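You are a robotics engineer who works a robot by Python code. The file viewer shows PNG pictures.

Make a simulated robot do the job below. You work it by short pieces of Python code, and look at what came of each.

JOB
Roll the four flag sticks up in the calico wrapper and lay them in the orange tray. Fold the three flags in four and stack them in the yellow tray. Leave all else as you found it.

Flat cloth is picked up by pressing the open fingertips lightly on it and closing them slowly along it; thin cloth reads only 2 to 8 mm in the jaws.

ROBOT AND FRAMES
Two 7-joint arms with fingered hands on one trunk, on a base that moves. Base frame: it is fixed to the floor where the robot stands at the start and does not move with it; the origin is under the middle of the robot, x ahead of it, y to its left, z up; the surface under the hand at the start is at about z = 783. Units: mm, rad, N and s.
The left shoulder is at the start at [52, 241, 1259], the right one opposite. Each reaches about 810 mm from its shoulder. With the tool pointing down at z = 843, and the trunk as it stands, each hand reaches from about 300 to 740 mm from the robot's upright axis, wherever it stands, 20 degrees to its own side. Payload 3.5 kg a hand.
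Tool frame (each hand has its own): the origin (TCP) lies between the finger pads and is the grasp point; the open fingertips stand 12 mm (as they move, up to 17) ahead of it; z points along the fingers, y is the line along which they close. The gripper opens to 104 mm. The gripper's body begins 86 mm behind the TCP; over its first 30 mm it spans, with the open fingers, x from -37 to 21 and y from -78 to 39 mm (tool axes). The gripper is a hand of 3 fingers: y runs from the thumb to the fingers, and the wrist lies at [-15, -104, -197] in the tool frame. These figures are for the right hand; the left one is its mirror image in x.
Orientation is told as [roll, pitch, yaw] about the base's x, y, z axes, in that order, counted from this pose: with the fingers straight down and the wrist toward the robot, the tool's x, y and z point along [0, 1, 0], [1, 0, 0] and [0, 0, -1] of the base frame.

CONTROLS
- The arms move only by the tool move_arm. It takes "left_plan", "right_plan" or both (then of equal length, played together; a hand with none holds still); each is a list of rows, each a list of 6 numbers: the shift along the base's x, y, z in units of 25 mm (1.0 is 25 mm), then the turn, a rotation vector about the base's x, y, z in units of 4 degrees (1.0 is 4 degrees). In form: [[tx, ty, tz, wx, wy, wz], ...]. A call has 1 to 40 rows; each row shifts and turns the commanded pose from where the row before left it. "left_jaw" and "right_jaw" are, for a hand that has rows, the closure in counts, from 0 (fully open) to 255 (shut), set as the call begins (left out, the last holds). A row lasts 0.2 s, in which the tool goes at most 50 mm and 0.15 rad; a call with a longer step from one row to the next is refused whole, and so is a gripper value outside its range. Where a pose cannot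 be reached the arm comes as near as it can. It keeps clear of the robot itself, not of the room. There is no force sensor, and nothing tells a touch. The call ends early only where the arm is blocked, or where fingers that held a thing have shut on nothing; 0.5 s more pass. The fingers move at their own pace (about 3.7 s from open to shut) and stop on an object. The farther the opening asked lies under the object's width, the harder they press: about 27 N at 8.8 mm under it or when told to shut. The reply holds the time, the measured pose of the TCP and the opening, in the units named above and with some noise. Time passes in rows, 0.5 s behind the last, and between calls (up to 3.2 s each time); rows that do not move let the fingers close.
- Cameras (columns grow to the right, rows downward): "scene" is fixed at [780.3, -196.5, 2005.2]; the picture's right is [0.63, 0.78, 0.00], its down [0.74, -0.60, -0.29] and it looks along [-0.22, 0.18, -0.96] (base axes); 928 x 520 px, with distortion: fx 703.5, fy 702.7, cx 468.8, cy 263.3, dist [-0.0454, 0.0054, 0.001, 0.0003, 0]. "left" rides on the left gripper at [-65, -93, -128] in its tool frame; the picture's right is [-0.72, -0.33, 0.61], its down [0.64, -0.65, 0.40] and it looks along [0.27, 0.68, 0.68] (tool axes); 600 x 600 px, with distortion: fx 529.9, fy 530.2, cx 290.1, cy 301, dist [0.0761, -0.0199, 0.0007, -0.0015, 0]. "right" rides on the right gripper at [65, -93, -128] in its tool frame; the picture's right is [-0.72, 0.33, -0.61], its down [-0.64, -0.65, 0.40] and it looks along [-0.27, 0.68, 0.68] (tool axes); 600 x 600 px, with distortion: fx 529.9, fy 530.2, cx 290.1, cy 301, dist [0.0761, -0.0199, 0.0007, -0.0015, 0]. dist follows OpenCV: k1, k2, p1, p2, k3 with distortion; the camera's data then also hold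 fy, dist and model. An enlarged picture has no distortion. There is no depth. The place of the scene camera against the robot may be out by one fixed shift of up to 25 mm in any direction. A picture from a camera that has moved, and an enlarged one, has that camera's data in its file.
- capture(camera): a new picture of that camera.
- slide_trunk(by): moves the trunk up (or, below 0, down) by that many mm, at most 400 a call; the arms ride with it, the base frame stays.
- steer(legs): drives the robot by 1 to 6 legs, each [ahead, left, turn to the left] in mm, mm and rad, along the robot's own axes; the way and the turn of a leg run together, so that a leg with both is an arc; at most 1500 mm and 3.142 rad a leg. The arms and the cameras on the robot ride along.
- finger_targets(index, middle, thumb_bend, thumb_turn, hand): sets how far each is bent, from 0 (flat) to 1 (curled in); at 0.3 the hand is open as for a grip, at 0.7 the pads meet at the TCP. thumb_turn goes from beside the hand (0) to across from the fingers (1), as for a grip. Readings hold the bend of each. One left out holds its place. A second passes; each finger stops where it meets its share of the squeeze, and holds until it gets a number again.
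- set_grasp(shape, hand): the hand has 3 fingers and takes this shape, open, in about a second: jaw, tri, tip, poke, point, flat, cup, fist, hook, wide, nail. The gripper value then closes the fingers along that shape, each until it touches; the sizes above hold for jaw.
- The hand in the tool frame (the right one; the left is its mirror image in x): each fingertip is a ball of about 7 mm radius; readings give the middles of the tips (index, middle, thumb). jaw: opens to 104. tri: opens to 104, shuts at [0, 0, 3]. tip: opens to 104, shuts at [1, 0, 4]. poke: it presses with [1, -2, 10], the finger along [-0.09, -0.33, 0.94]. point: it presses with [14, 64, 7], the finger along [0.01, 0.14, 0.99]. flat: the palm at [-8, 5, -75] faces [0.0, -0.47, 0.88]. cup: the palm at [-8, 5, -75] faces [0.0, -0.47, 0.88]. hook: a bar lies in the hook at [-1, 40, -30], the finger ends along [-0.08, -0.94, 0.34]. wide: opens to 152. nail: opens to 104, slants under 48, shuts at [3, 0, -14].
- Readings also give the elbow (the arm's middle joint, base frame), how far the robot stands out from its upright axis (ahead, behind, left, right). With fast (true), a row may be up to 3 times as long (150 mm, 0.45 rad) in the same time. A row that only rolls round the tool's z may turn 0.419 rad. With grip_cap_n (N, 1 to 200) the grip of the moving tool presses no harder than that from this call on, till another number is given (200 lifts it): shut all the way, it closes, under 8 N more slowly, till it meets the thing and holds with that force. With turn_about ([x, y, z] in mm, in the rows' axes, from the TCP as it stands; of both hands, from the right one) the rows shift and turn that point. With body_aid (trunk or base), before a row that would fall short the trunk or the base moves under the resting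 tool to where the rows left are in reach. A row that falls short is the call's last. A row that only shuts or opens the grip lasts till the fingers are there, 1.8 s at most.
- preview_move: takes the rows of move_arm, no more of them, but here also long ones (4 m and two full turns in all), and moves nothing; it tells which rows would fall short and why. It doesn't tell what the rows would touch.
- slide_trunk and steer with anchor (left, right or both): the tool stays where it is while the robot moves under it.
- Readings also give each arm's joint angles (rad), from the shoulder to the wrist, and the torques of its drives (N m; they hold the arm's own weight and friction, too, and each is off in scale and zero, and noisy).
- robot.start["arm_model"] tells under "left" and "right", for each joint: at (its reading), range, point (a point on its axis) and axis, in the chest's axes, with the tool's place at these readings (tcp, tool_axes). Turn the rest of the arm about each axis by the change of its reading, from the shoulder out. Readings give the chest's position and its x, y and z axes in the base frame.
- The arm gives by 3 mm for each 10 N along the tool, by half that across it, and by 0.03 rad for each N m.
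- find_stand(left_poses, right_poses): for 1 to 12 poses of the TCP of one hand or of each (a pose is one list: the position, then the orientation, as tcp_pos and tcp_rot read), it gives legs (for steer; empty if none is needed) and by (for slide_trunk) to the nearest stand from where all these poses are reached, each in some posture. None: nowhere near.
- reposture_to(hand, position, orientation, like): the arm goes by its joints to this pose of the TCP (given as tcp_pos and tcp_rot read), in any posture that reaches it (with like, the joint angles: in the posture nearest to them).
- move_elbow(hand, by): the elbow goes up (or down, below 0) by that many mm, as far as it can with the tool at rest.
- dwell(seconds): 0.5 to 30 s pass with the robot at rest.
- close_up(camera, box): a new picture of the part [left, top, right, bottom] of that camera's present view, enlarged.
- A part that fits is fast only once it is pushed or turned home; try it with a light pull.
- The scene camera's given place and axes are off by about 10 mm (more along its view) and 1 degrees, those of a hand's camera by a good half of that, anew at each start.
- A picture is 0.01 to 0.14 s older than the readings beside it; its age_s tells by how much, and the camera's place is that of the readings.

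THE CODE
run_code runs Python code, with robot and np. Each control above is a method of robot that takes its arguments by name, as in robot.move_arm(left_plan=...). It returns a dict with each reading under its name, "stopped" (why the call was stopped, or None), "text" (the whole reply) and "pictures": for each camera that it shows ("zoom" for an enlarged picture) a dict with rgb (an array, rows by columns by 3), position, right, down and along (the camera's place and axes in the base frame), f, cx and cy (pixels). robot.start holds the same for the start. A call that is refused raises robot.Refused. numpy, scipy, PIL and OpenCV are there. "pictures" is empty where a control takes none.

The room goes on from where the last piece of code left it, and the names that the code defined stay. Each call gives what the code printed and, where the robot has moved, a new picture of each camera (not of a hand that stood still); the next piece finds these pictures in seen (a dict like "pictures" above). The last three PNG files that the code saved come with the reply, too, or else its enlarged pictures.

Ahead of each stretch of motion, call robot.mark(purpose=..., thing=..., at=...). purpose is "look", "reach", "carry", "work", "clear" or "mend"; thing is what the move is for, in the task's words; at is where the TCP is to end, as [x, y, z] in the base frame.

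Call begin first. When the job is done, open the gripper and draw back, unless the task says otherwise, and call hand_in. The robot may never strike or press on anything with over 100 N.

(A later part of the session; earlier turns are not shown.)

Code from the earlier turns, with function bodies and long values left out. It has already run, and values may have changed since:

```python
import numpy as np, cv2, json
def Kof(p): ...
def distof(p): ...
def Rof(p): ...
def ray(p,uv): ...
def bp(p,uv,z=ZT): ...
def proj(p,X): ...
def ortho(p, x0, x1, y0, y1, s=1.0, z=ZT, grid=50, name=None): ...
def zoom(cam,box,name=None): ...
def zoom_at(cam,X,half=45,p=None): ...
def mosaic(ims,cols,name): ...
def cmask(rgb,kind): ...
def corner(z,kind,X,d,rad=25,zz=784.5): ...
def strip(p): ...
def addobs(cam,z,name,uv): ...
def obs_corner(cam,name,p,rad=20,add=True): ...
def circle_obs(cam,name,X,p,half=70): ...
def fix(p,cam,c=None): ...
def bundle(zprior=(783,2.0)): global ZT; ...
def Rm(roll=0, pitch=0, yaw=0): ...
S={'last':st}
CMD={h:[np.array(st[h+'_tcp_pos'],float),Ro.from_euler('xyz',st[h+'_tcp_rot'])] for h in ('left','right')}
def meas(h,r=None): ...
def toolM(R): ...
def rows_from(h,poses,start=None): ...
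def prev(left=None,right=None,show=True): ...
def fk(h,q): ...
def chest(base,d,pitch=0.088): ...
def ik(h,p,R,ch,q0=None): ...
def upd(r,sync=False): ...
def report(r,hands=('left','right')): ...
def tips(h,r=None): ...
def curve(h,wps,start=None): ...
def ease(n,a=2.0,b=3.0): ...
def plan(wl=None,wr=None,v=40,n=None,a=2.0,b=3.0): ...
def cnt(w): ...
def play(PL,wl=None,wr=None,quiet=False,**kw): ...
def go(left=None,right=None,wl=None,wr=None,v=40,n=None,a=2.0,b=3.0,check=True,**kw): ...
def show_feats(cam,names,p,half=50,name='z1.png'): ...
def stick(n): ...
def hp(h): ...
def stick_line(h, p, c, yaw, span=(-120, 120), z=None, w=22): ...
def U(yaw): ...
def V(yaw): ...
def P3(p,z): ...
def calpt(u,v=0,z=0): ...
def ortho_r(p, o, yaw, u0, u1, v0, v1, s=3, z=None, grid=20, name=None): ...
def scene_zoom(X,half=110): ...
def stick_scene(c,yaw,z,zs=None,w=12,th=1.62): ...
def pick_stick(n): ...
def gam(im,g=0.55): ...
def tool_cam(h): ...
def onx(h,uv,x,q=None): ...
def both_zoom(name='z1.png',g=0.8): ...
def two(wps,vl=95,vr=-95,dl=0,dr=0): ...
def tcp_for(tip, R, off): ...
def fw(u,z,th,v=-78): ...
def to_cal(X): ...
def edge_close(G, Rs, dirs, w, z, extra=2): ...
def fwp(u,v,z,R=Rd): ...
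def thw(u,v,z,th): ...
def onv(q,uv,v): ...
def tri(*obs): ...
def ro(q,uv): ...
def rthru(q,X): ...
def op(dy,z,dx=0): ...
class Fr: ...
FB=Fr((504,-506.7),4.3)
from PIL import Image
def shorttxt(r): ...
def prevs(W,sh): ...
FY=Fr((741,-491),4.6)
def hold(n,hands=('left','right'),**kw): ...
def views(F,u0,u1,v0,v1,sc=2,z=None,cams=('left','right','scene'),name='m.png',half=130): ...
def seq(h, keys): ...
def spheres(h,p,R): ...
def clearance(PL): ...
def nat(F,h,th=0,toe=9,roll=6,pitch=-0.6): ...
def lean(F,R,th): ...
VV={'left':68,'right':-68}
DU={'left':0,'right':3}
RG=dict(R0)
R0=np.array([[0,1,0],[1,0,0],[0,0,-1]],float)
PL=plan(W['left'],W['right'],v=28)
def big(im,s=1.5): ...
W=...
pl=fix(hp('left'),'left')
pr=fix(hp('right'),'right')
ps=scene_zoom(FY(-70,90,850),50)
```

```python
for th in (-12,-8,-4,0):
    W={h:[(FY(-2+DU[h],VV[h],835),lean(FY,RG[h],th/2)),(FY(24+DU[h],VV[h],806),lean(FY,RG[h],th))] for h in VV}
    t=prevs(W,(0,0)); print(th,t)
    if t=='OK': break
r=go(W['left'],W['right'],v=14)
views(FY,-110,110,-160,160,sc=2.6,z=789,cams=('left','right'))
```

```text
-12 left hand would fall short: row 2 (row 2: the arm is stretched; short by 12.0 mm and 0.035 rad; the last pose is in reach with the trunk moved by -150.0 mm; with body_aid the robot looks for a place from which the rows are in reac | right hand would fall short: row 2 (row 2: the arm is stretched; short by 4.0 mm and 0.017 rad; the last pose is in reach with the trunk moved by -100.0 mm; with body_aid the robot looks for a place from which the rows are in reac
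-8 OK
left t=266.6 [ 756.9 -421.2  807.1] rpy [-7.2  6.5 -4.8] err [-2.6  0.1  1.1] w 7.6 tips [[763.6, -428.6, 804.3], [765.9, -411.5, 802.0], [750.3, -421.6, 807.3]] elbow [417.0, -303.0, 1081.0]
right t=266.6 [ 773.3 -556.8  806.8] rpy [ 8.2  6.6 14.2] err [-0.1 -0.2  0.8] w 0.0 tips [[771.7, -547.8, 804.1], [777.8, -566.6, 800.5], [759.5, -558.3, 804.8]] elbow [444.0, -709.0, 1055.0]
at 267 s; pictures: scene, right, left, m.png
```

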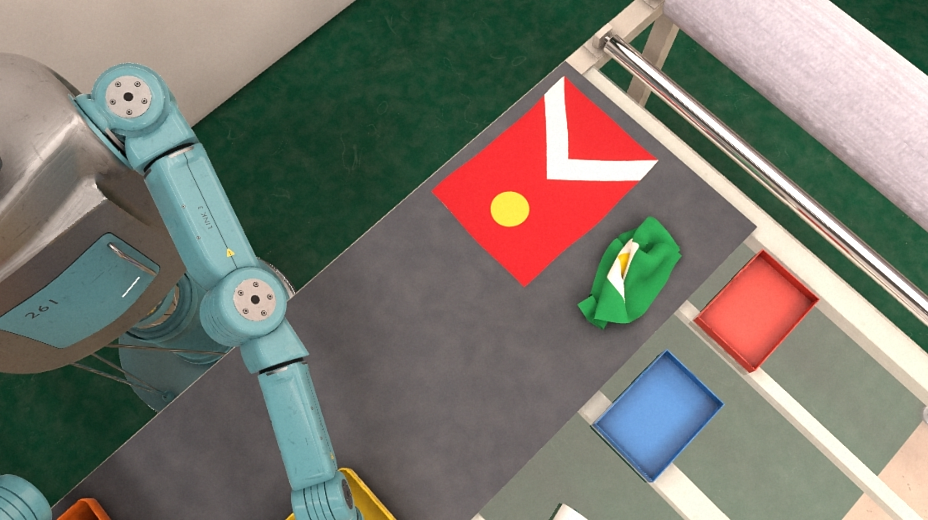

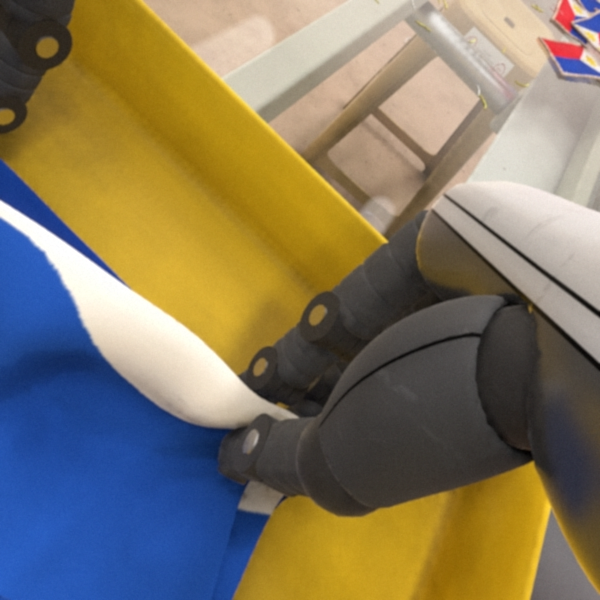

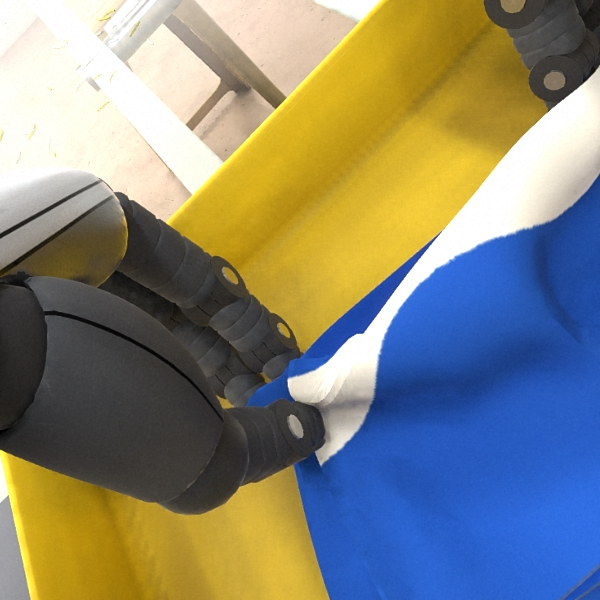

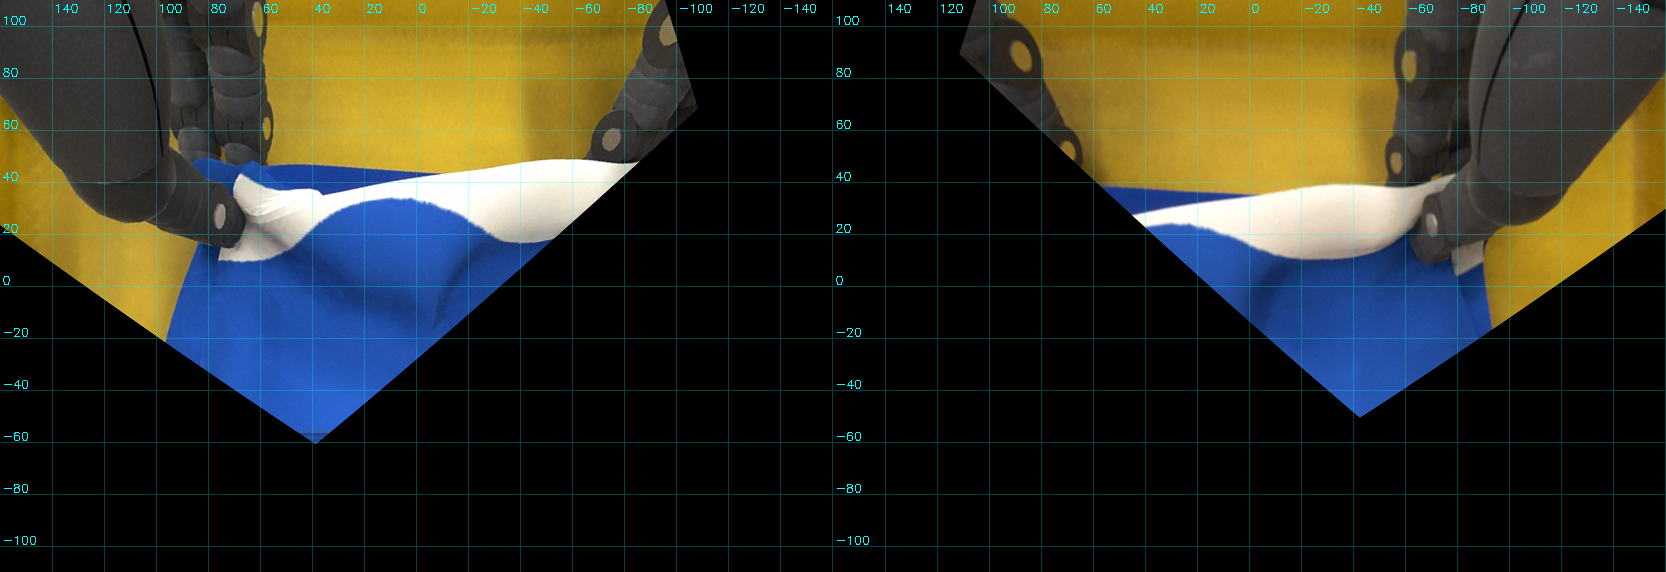

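```python
robot.mark(purpose='work',thing='blue flag, smooth the fold',at=FY(60,-68,813).tolist())
PL={h:seq(h,[(2,FY(26+DU[h],VV[h],806.5),lean(FY,RG[h],-4)),(2,FY(33+DU[h],VV[h],808),lean(FY,RG[h],6)),(4,FY(58+DU[h]/3,VV[h],812),lean(FY,RG[h],22)),(3,FY(50+DU[h],VV[h],850),lean(FY,RG[h],22))]) for h in VV}
print(shorttxt(prev(PL['left'],PL['right'],show=False)),clearance(PL))
r=play(PL,wl=18,wr=18)
views(FY,-110,110,-160,160,sc=2.6,z=792,cams=('left','right'))
```

```text
OK [25, 25, 25, 25, 25, 25, 25, 25, 25, 25, 25]
left t=269.3 [ 785.2 -419.6  850.3] rpy [ -2.  -23.1  -5.4] err [-0.2 -0.4  0.3] w 18.4 tips [[800.5, -427.7, 853.3], [802.4, -410.6, 852.2], [771.0, -418.0, 841.5]] elbow [401.0, -207.0, 1036.0]
right t=269.3 [ 799.1 -554.5  849.9] rpy [  3.1 -22.5  15.1] err [-0.2  0.  -0.1] w 18.6 tips [[813.2, -544.3, 852.7], [818.2, -560.8, 851.9], [785.3, -558.3, 840.9]] elbow [406.0, -778.0, 994.0]
at 269 s; pictures: scene, right, left, m.png
```

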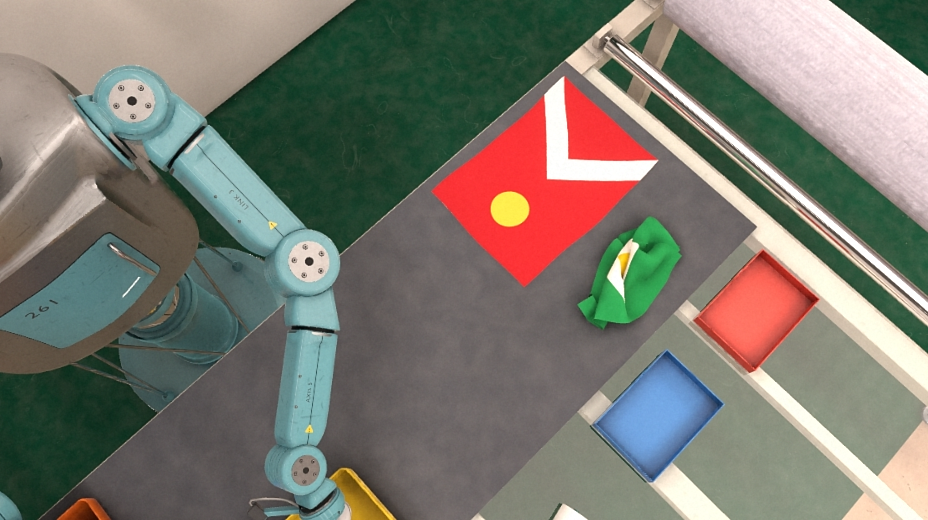

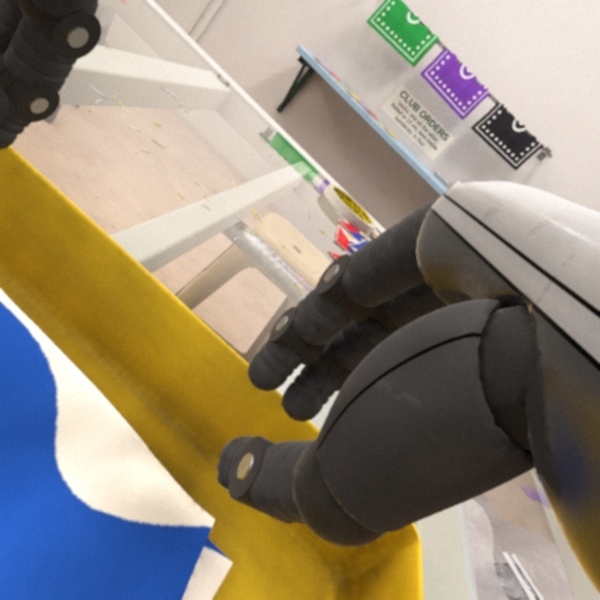

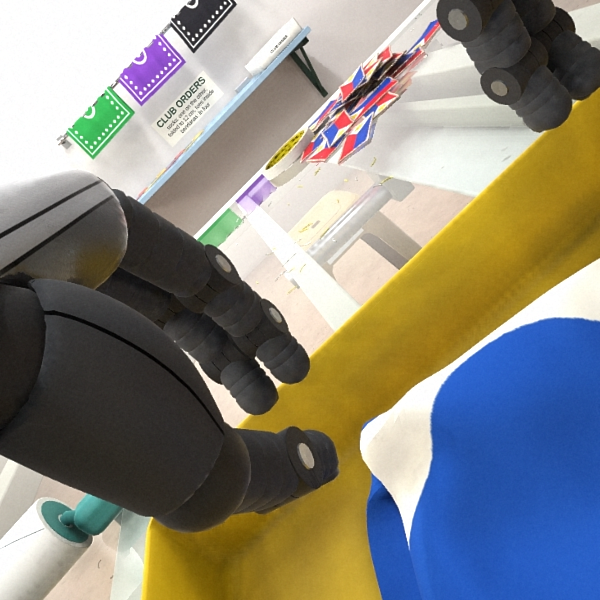

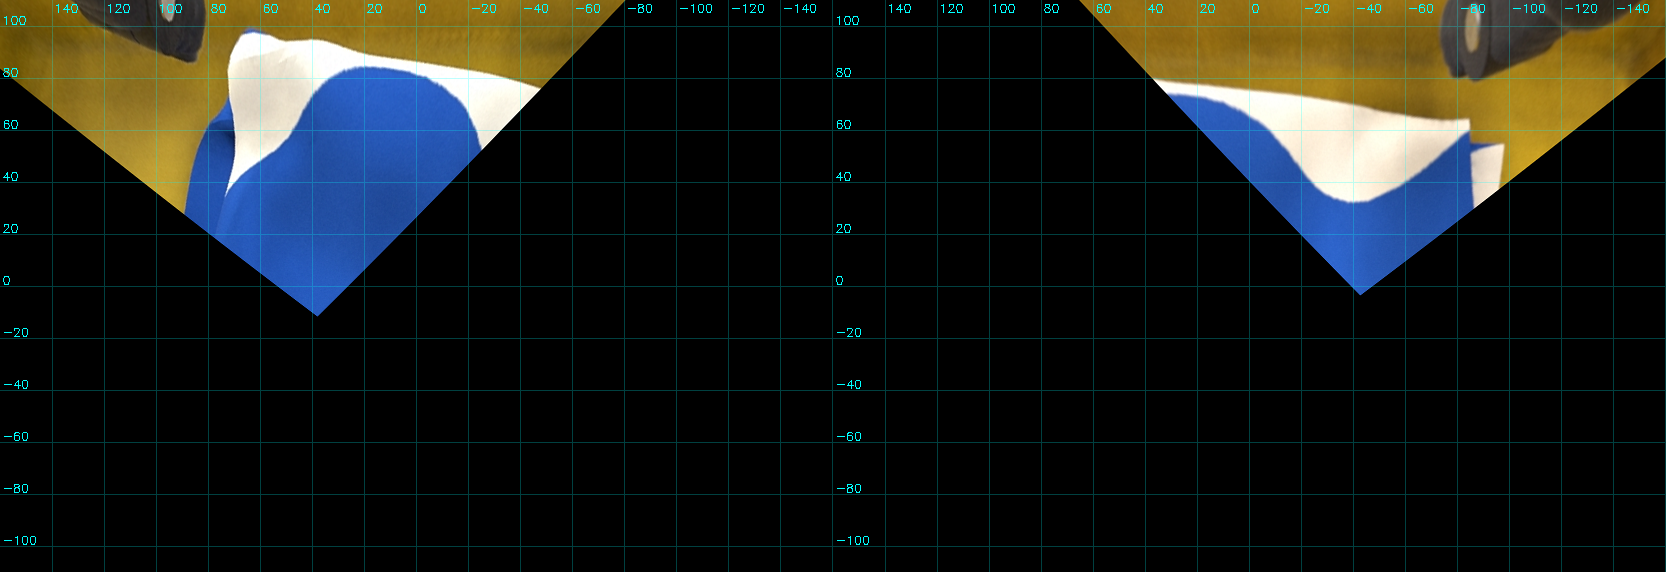

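```python
robot.mark(purpose='reach',thing='blue flag, top layer',at=FY(-45,-68,880).tolist())
r=go(left=[(FY(-55,85,885),nat(FY,'left',0))],right=[(FY(-45,-75,885),nat(FY,'right',0))],v=40)
views(FY,-110,110,-160,160,sc=2.8,z=792,cams=('left','right'))
```

```text
left t=271.0 [ 678.8 -410.8  885.5] rpy [-6.  -0.7 -4.4] err [-0.6 -0.1  0.5] w 18.4 tips [[694.2, -418.9, 882.6], [695.3, -401.9, 880.3], [662.3, -409.5, 882.8]] elbow [399.0, -150.0, 1066.0]
right t=271.0 [ 702.1 -569.2  884.9] rpy [ 6.1 -0.8 13.8] err [-0.1  0.2 -0.1] w 18.6 tips [[716.3, -559.1, 881.8], [720.6, -575.8, 879.9], [685.9, -573.1, 881.9]] elbow [409.0, -816.0, 1012.0]
at 271 s; pictures: scene, right, left, m.png
```

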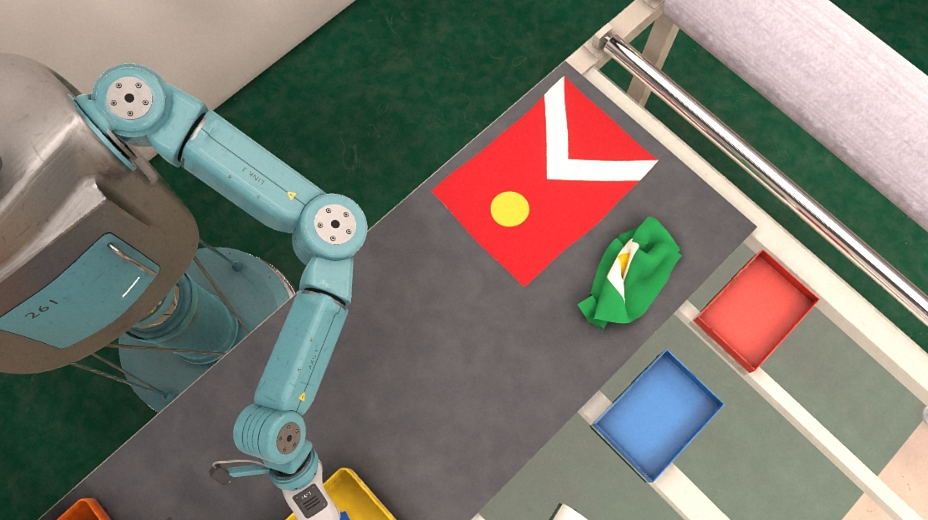

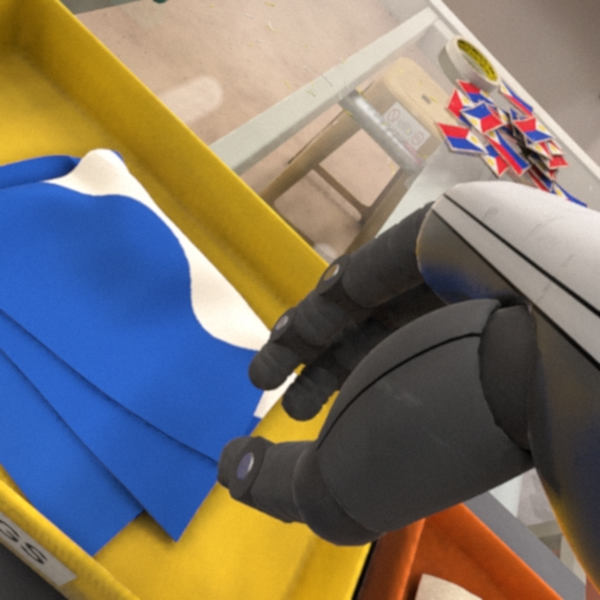

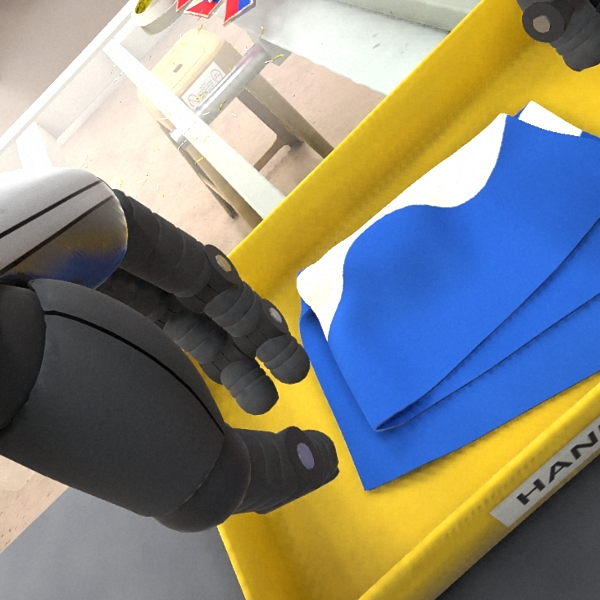

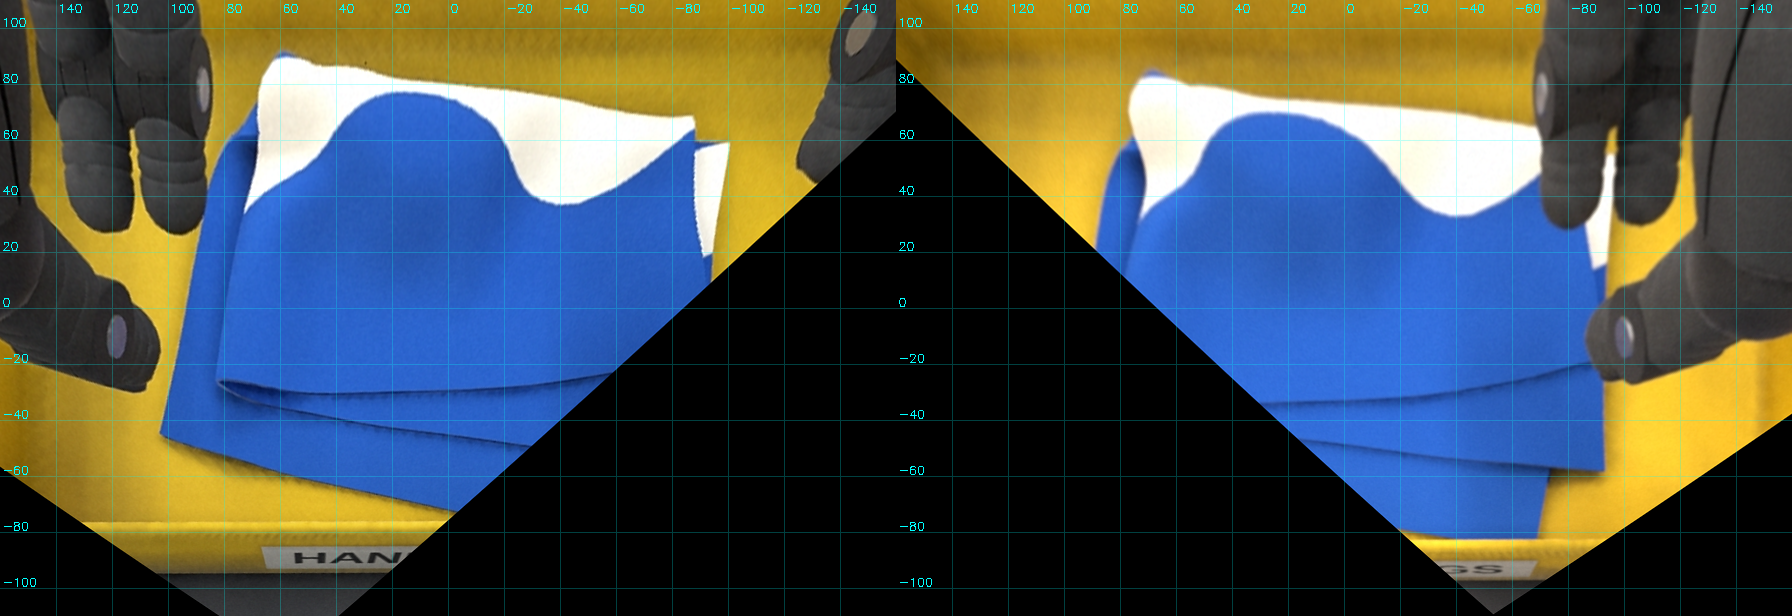

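```python
def padpose(F,h,u,v,z,th,toe=9,roll=0,off=(-2.5,7,3.5)):
    # pose whose finger pair (shut hand) has its ball centres at F(u,v,z)
    R=nat(F,h,th,toe,roll,0); o=np.array(off)*([-1,1,1] if h=='left' else 1)
    return (tcp_for(F(u,v,z),R,o),R)
W={'left':[padpose(FY,'left',-14,66,830,-16,12,3),padpose(FY,'left',-12,64,799,-20,12,3)],
   'right':[padpose(FY,'right',-42,-76,830,-18,12,3),padpose(FY,'right',-42,-76,797,-22,12,3)]}
PL=plan(W['left'],W['right'],v=30); print(clearance(PL))
r=go(W['left'],W['right'],v=30,wl=0,wr=0,grip_cap_n=5)
print(FY.inv(tips('left')).round(1),FY.inv(tips('right')).round(1))
```

```text
[43, 38, 33, 29, 26, 24, 24, 24]
left hand would fall short: row 7 (row 7: the arm is stretched; short by 10.0 mm and 0.017 rad; the last pose is in reach with the trunk moved by -100.0 mm; with body_aid the robot looks for a place from which the rows are in reach)
left fingertips at the last pose, as now bent (base frame): [[731.0, -438.0, 797.0], [733.0, -421.0, 795.0], [701.0, -428.0, 808.0]]
right fingertips at the last pose, as now bent (base frame): [[711.0, -559.0, 794.0], [715.0, -576.0, 792.0], [683.0, -575.0, 807.0]]
Traceback (most recent call last):
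  File "code101", line 9, in <module>
    r=go(W['left'],W['right'],v=30,wl=0,wr=0,grip_cap_n=5)
  File "code9", line 63, in go
    if any('short' in k for k in r): print(r['text']); raise RuntimeError('preview short')
                                                       ^^^^^^^^^^^^^^^^^^^^^^^^^^^^^^^^^^^
RuntimeError: preview short
at 271 s; pictures: scene
```

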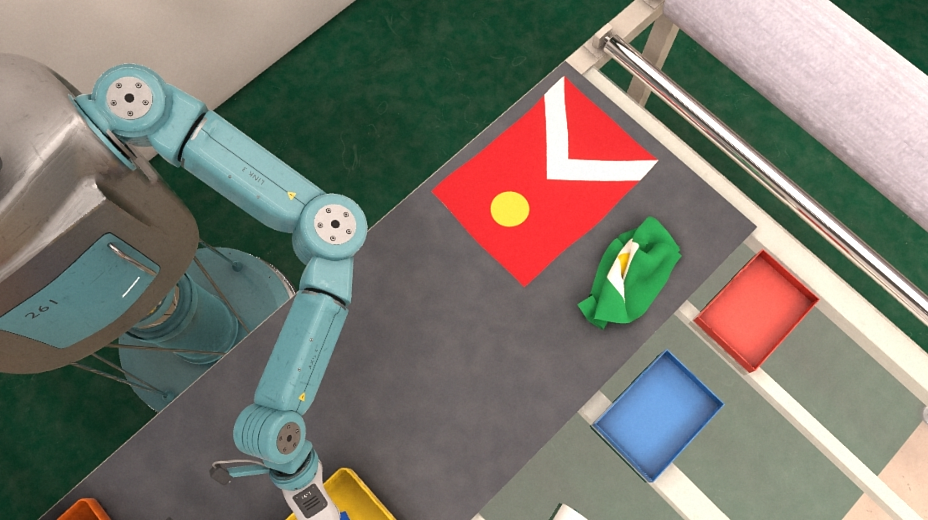

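```python
W={'left':[padpose(FY,'left',-12,66,830,-6,12,2),padpose(FY,'left',-10,64,798.5,-8,12,2)],
   'right':[padpose(FY,'right',-42,-76,830,-18,12,2),padpose(FY,'right',-42,-76,796.5,-22,12,2)]}
PL=plan(W['left'],W['right'],v=30); print(clearance(PL))
r=go(W['left'],W['right'],v=30,wl=0,wr=0,grip_cap_n=5)
print(FY.inv(tips('left')).round(1),FY.inv(tips('right')).round(1))
```

```text
[42, 36, 29, 24, 21, 18, 17, 17]
left t=273.2 [ 719.3 -430.   803.7] rpy [-3.5  7.8 -7.5] err [ 0.1 -0.6  0.6] w 0.0 tips [[724.1, -437.2, 799.5], [721.8, -420.1, 798.6], [715.3, -430.0, 800.7]] elbow [414.0, -245.0, 1058.0]
right t=273.2 [ 699.5 -569.6  802.9] rpy [ 6.7 21.3 17.6] err [-0.2  0.1  0.3] w 0.0 tips [[697.8, -563.5, 799.7], [703.0, -579.1, 797.5], [692.6, -572.1, 802.7]] elbow [436.0, -740.0, 1036.0]
[[-12.6  55.  799.5]
 [-13.4  72.2 798.6]
 [-20.7  62.9 800.7]] [[-48.8 -68.8 799.7]
 [-45.  -84.8 797.5]
 [-54.8 -76.9 802.7]]
at 273 s; pictures: scene, right, left
```

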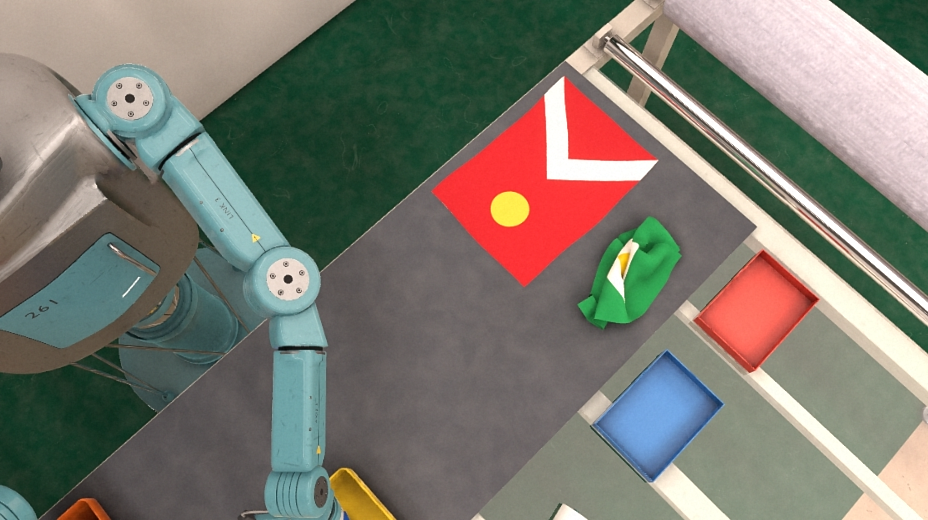

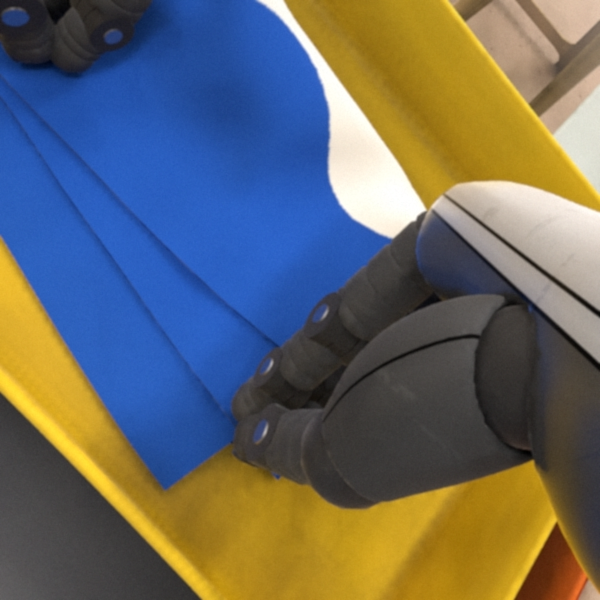

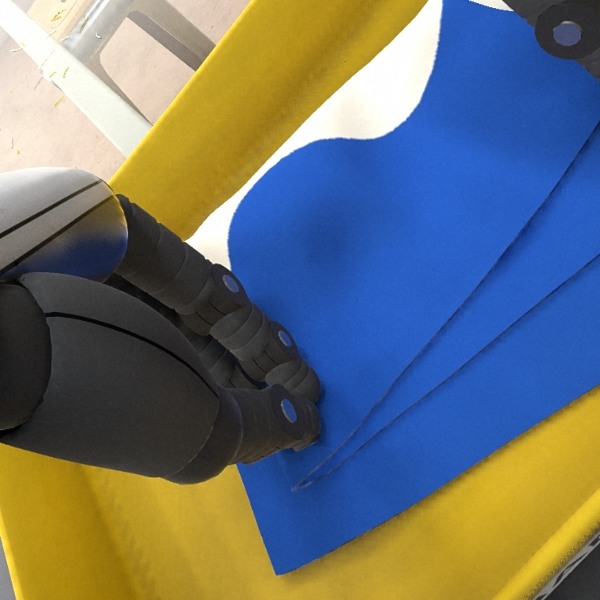

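```python
robot.mark(purpose='work',thing='blue flag, square the layers',at=FY(-60,-55,800).tolist())
def dmove(F,h,du,dv,dz=0): return CMD[h][0]+F(du,dv,dz)-F(0,0,0)
PL={'left':seq('left',[(2,dmove(FY,'left',0,0,-2.5),CMD['left'][1])]),'right':seq('right',[(2,dmove(FY,'right',2,2,-4),CMD['right'][1])])}
r=play(PL)
print(FY.inv(tips('left')).round(1),FY.inv(tips('right')).round(1))
```

```text
left t=274.2 [ 719.6 -429.7  802.1] rpy [-3.5  7.7 -7.5] err [ 0.4 -0.3  1.5] w 0.0 tips [[724.4, -436.9, 797.9], [722.1, -419.8, 797.0], [715.6, -429.7, 799.1]] elbow [413.0, -246.0, 1057.0]
right t=274.2 [ 701.3 -567.4  800. ] rpy [ 6.7 21.2 17.6] err [-0.2  0.1  1.4] w 0.0 tips [[699.1, -562.1, 797.1], [704.5, -578.2, 795.4], [694.6, -570.1, 799.7]] elbow [437.0, -735.1, 1037.0]
[[-12.2  55.3 797.9]
 [-13.1  72.5 797. ]
 [-20.4  63.1 799.1]] [[-47.4 -67.5 797.1]
 [-43.3 -84.  795.4]
 [-52.6 -75.1 799.7]]
at 274 s; pictures: scene, right
```

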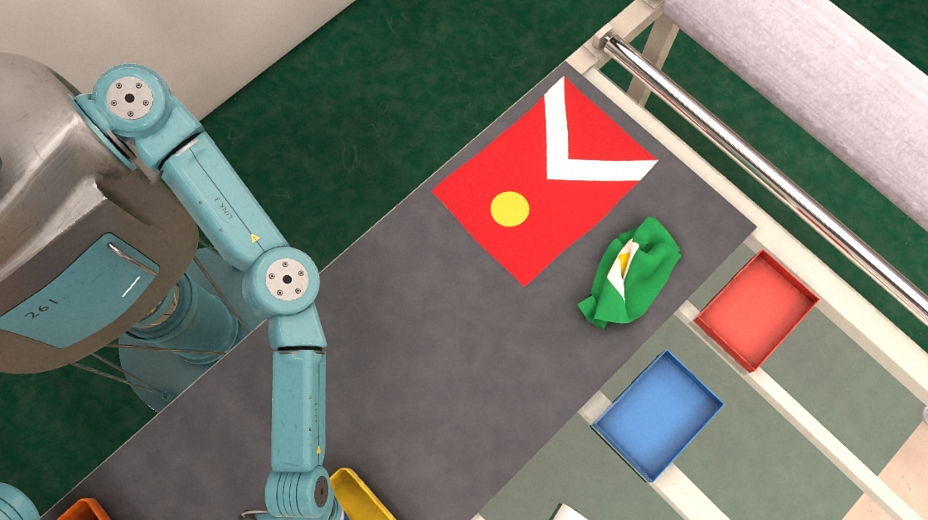

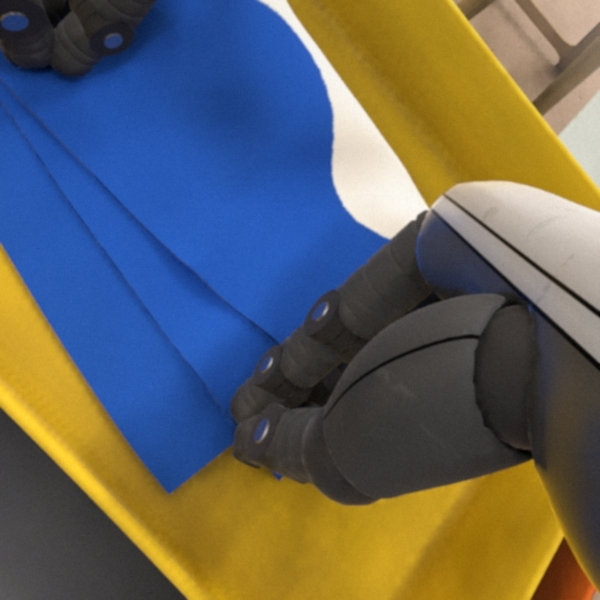

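```python
PL={'left':seq('left',[(5,dmove(FY,'left',-17,19,0),CMD['left'][1])]),'right':seq('right',[(5,dmove(FY,'right',-16,21,0.7),CMD['right'][1])])}
r=play(PL)
print(FY.inv(tips('left')).round(1),FY.inv(tips('right')).round(1))
views(FY,-110,110,-160,160,sc=2.8,z=790,cams=('left','right'))
```

```text
left t=277.6 [ 700.8 -412.   802.3] rpy [-3.5  7.7 -7.5] err [ 0.  -0.2  1.7] w 0.0 tips [[705.6, -419.2, 798.1], [702.5, -401.5, 797.9], [696.9, -412.1, 800.1]] elbow [408.0, -207.0, 1053.0]
right t=277.6 [ 684.  -548.1  800.4] rpy [ 6.6 21.3 17.5] err [ 0.1 -0.2  1.1] w 0.0 tips [[681.8, -542.8, 797.5], [687.2, -558.9, 795.8], [677.3, -550.8, 800.1]] elbow [431.0, -738.0, 1026.0]
[[-29.5  74.4 798.1]
 [-31.2  92.3 797.9]
 [-37.6  82.2 800.1]] [[-63.1 -46.9 797.5]
 [-59.1 -63.4 795.8]
 [-68.3 -54.5 800.1]]
at 278 s; pictures: scene, right, left, m.png
```

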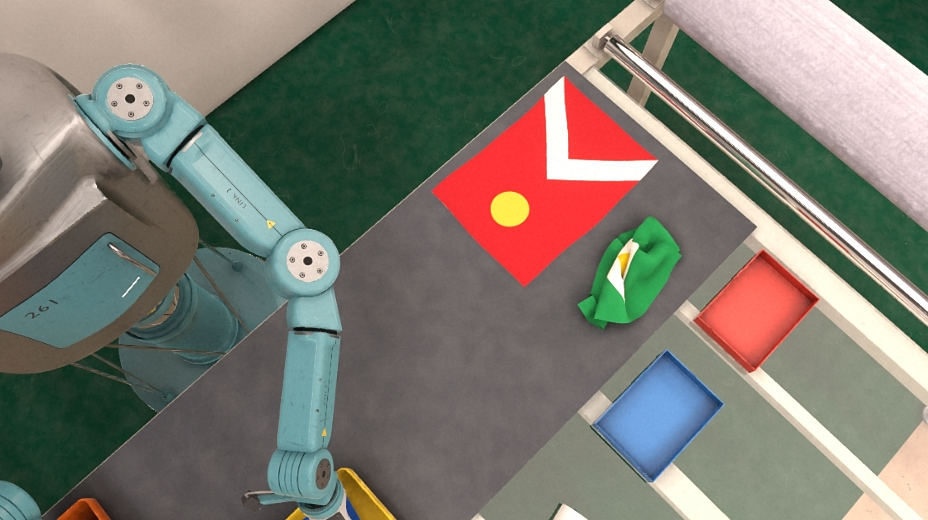

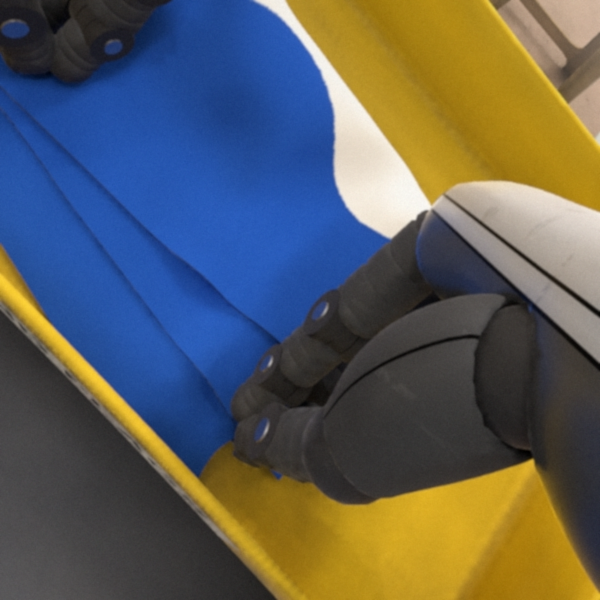

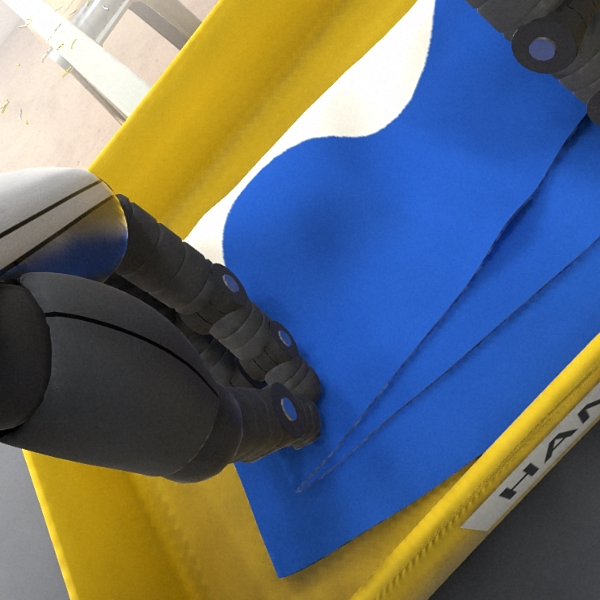

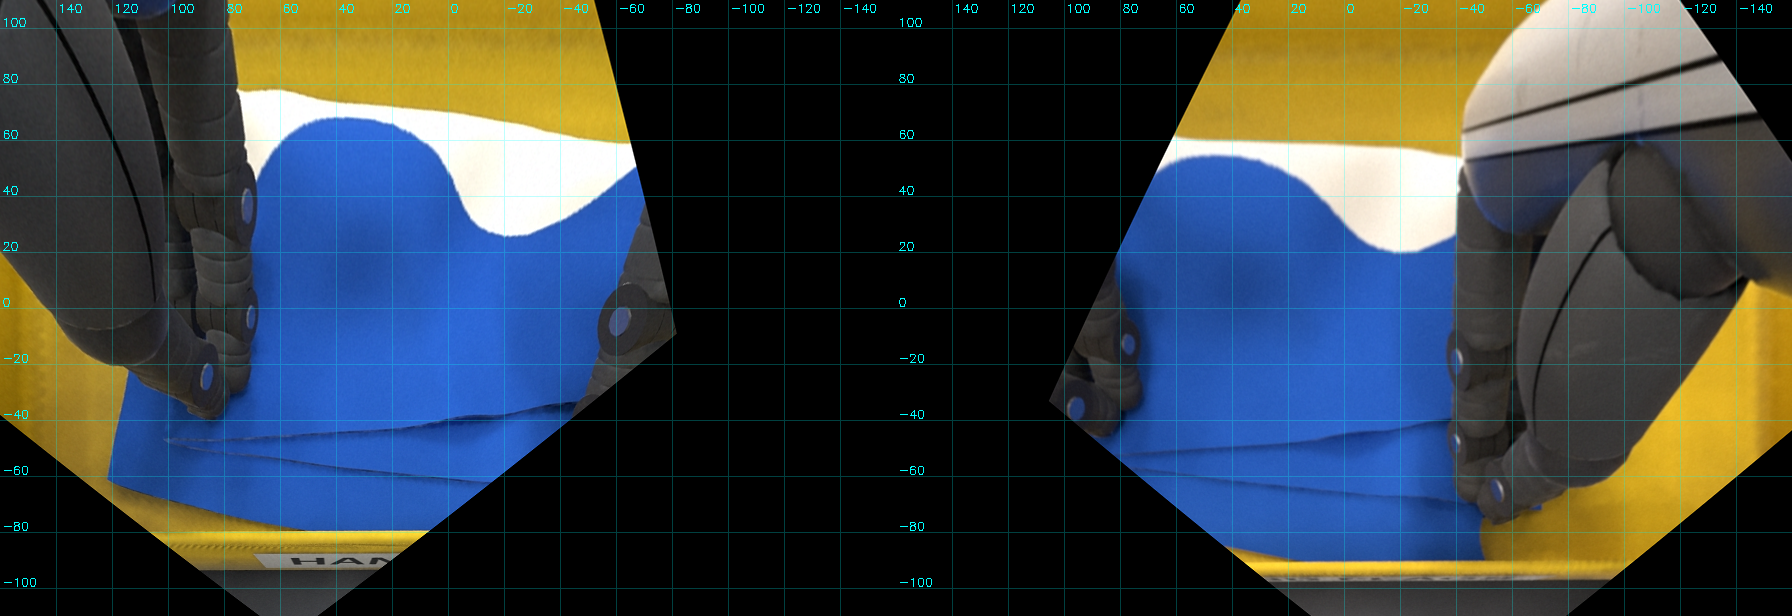

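```python
print(S['last']['clock'], FY.inv(CMD['left'][0]).round(1), FY.inv(CMD['right'][0]).round(1))
robot.mark(purpose='mend',thing='blue flag, draw the short top layer out',at=FY(22,-60,800).tolist())
Rq=nat(FY,'right',0,-22,20,-2.0)
def midpose(X,R,w): return (tcp_for(X,R,(-11,w/2+7,3.6)),R)
W={'left':[(dmove(FY,'left',0,5,40),CMD['left'][1]),(FY(-40,125,905),nat(FY,'left',0,35,0))],
   'right':[(dmove(FY,'right',12,0,35),CMD['right'][1]),midpose(FY(24,-73,835),Rq,14)]}
PL=plan(W['left'],W['right'],v=35); print(clearance(PL))
r=go(W['left'],W['right'],v=35,wr=14)
print(FY.inv(tips('right')).round(1))
views(FY,-110,110,-140,140,sc=3.2,z=790,cams=('left','right'))
```

```text
277.6 [-33.8  82.1 800.6] [-61.5 -52.1 799.3]
[15, 20, 29, 41, 57, 72, 85, 86, 86, 84, 83, 83]
left t=281.0 [ 691.1 -369.7  905.4] rpy [ -0.1  -0.5 -30.3] err [-0.  -0.1  0.4] w 0.0 tips [[693.3, -378.3, 901.7], [698.9, -361.3, 901.3], [687.5, -367.2, 902.5]] elbow [394.0, -122.0, 1088.0]
right t=281.0 [ 759.9 -549.5  841.2] rpy [ 20.2  -1.9 -17.3] err [-0.  -0.6 -0.5] w 14.0 tips [[775.5, -547.0, 839.9], [770.5, -563.2, 835.6], [746.6, -543.9, 837.9]] elbow [409.0, -765.0, 994.0]
[[ 29.9 -58.6 839.9]
 [ 23.6 -74.3 835.6]
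 [  1.3 -53.2 837.9]]
at 281 s; pictures: scene, right, left, m.png
```

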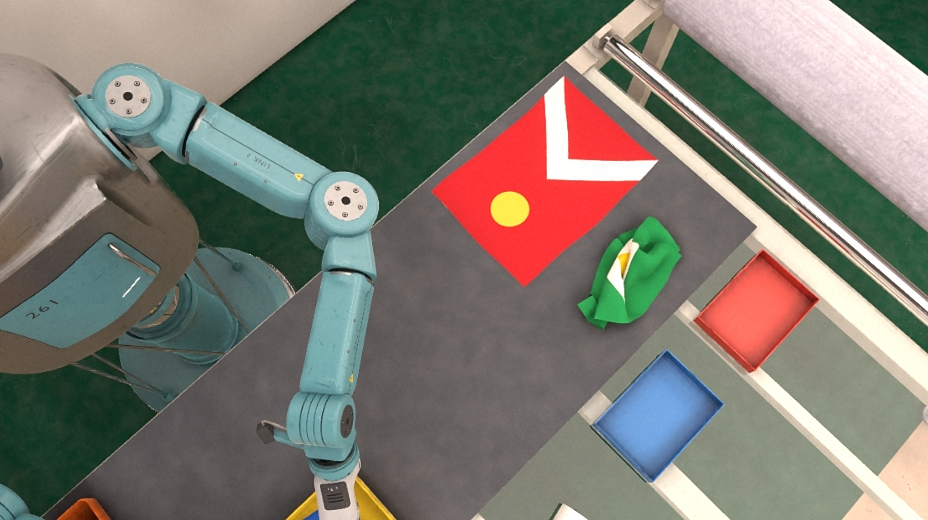

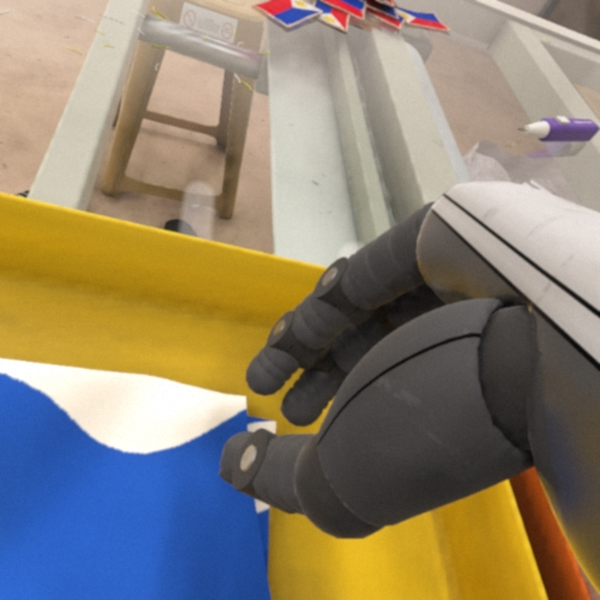

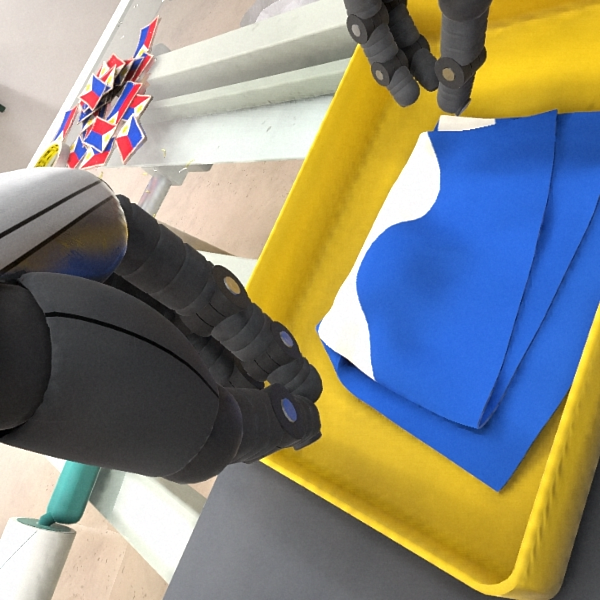

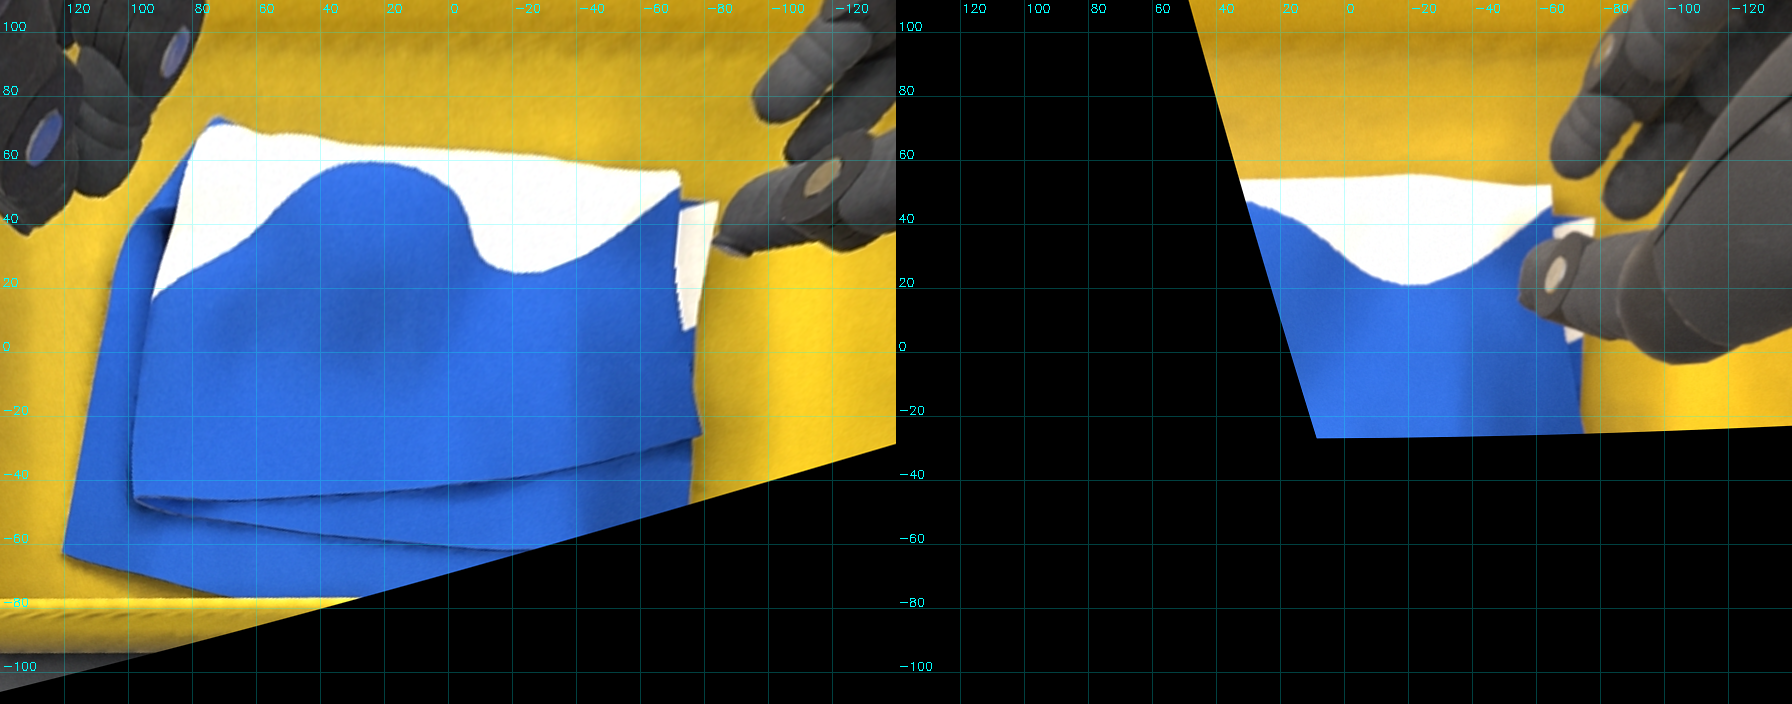

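```python
Rq=nat(FY,'right',0,-22,20,-3.3)
r=go(right=[midpose(FY(29,-69.5,794.6),Rq,14)],n=5)
print(FY.inv(tips('right')).round(1))
views(FY,-110,110,-140,140,sc=3.2,z=792,cams=('left','right'))
```

```text
right t=282.3 [ 764.5 -545.2  803.4] rpy [ 19.8  -3.5 -17.3] err [ 0.  -0.2  2.5] w 14.6 tips [[780.1, -542.7, 802.4], [774.8, -557.7, 797.8], [751.2, -539.7, 799.7]] elbow [404.1, -751.0, 985.0]
[[ 34.9 -54.7 802.4]
 [ 28.4 -69.2 797.8]
 [  6.3 -49.3 799.7]]
at 282 s; pictures: scene, right, m.png
```

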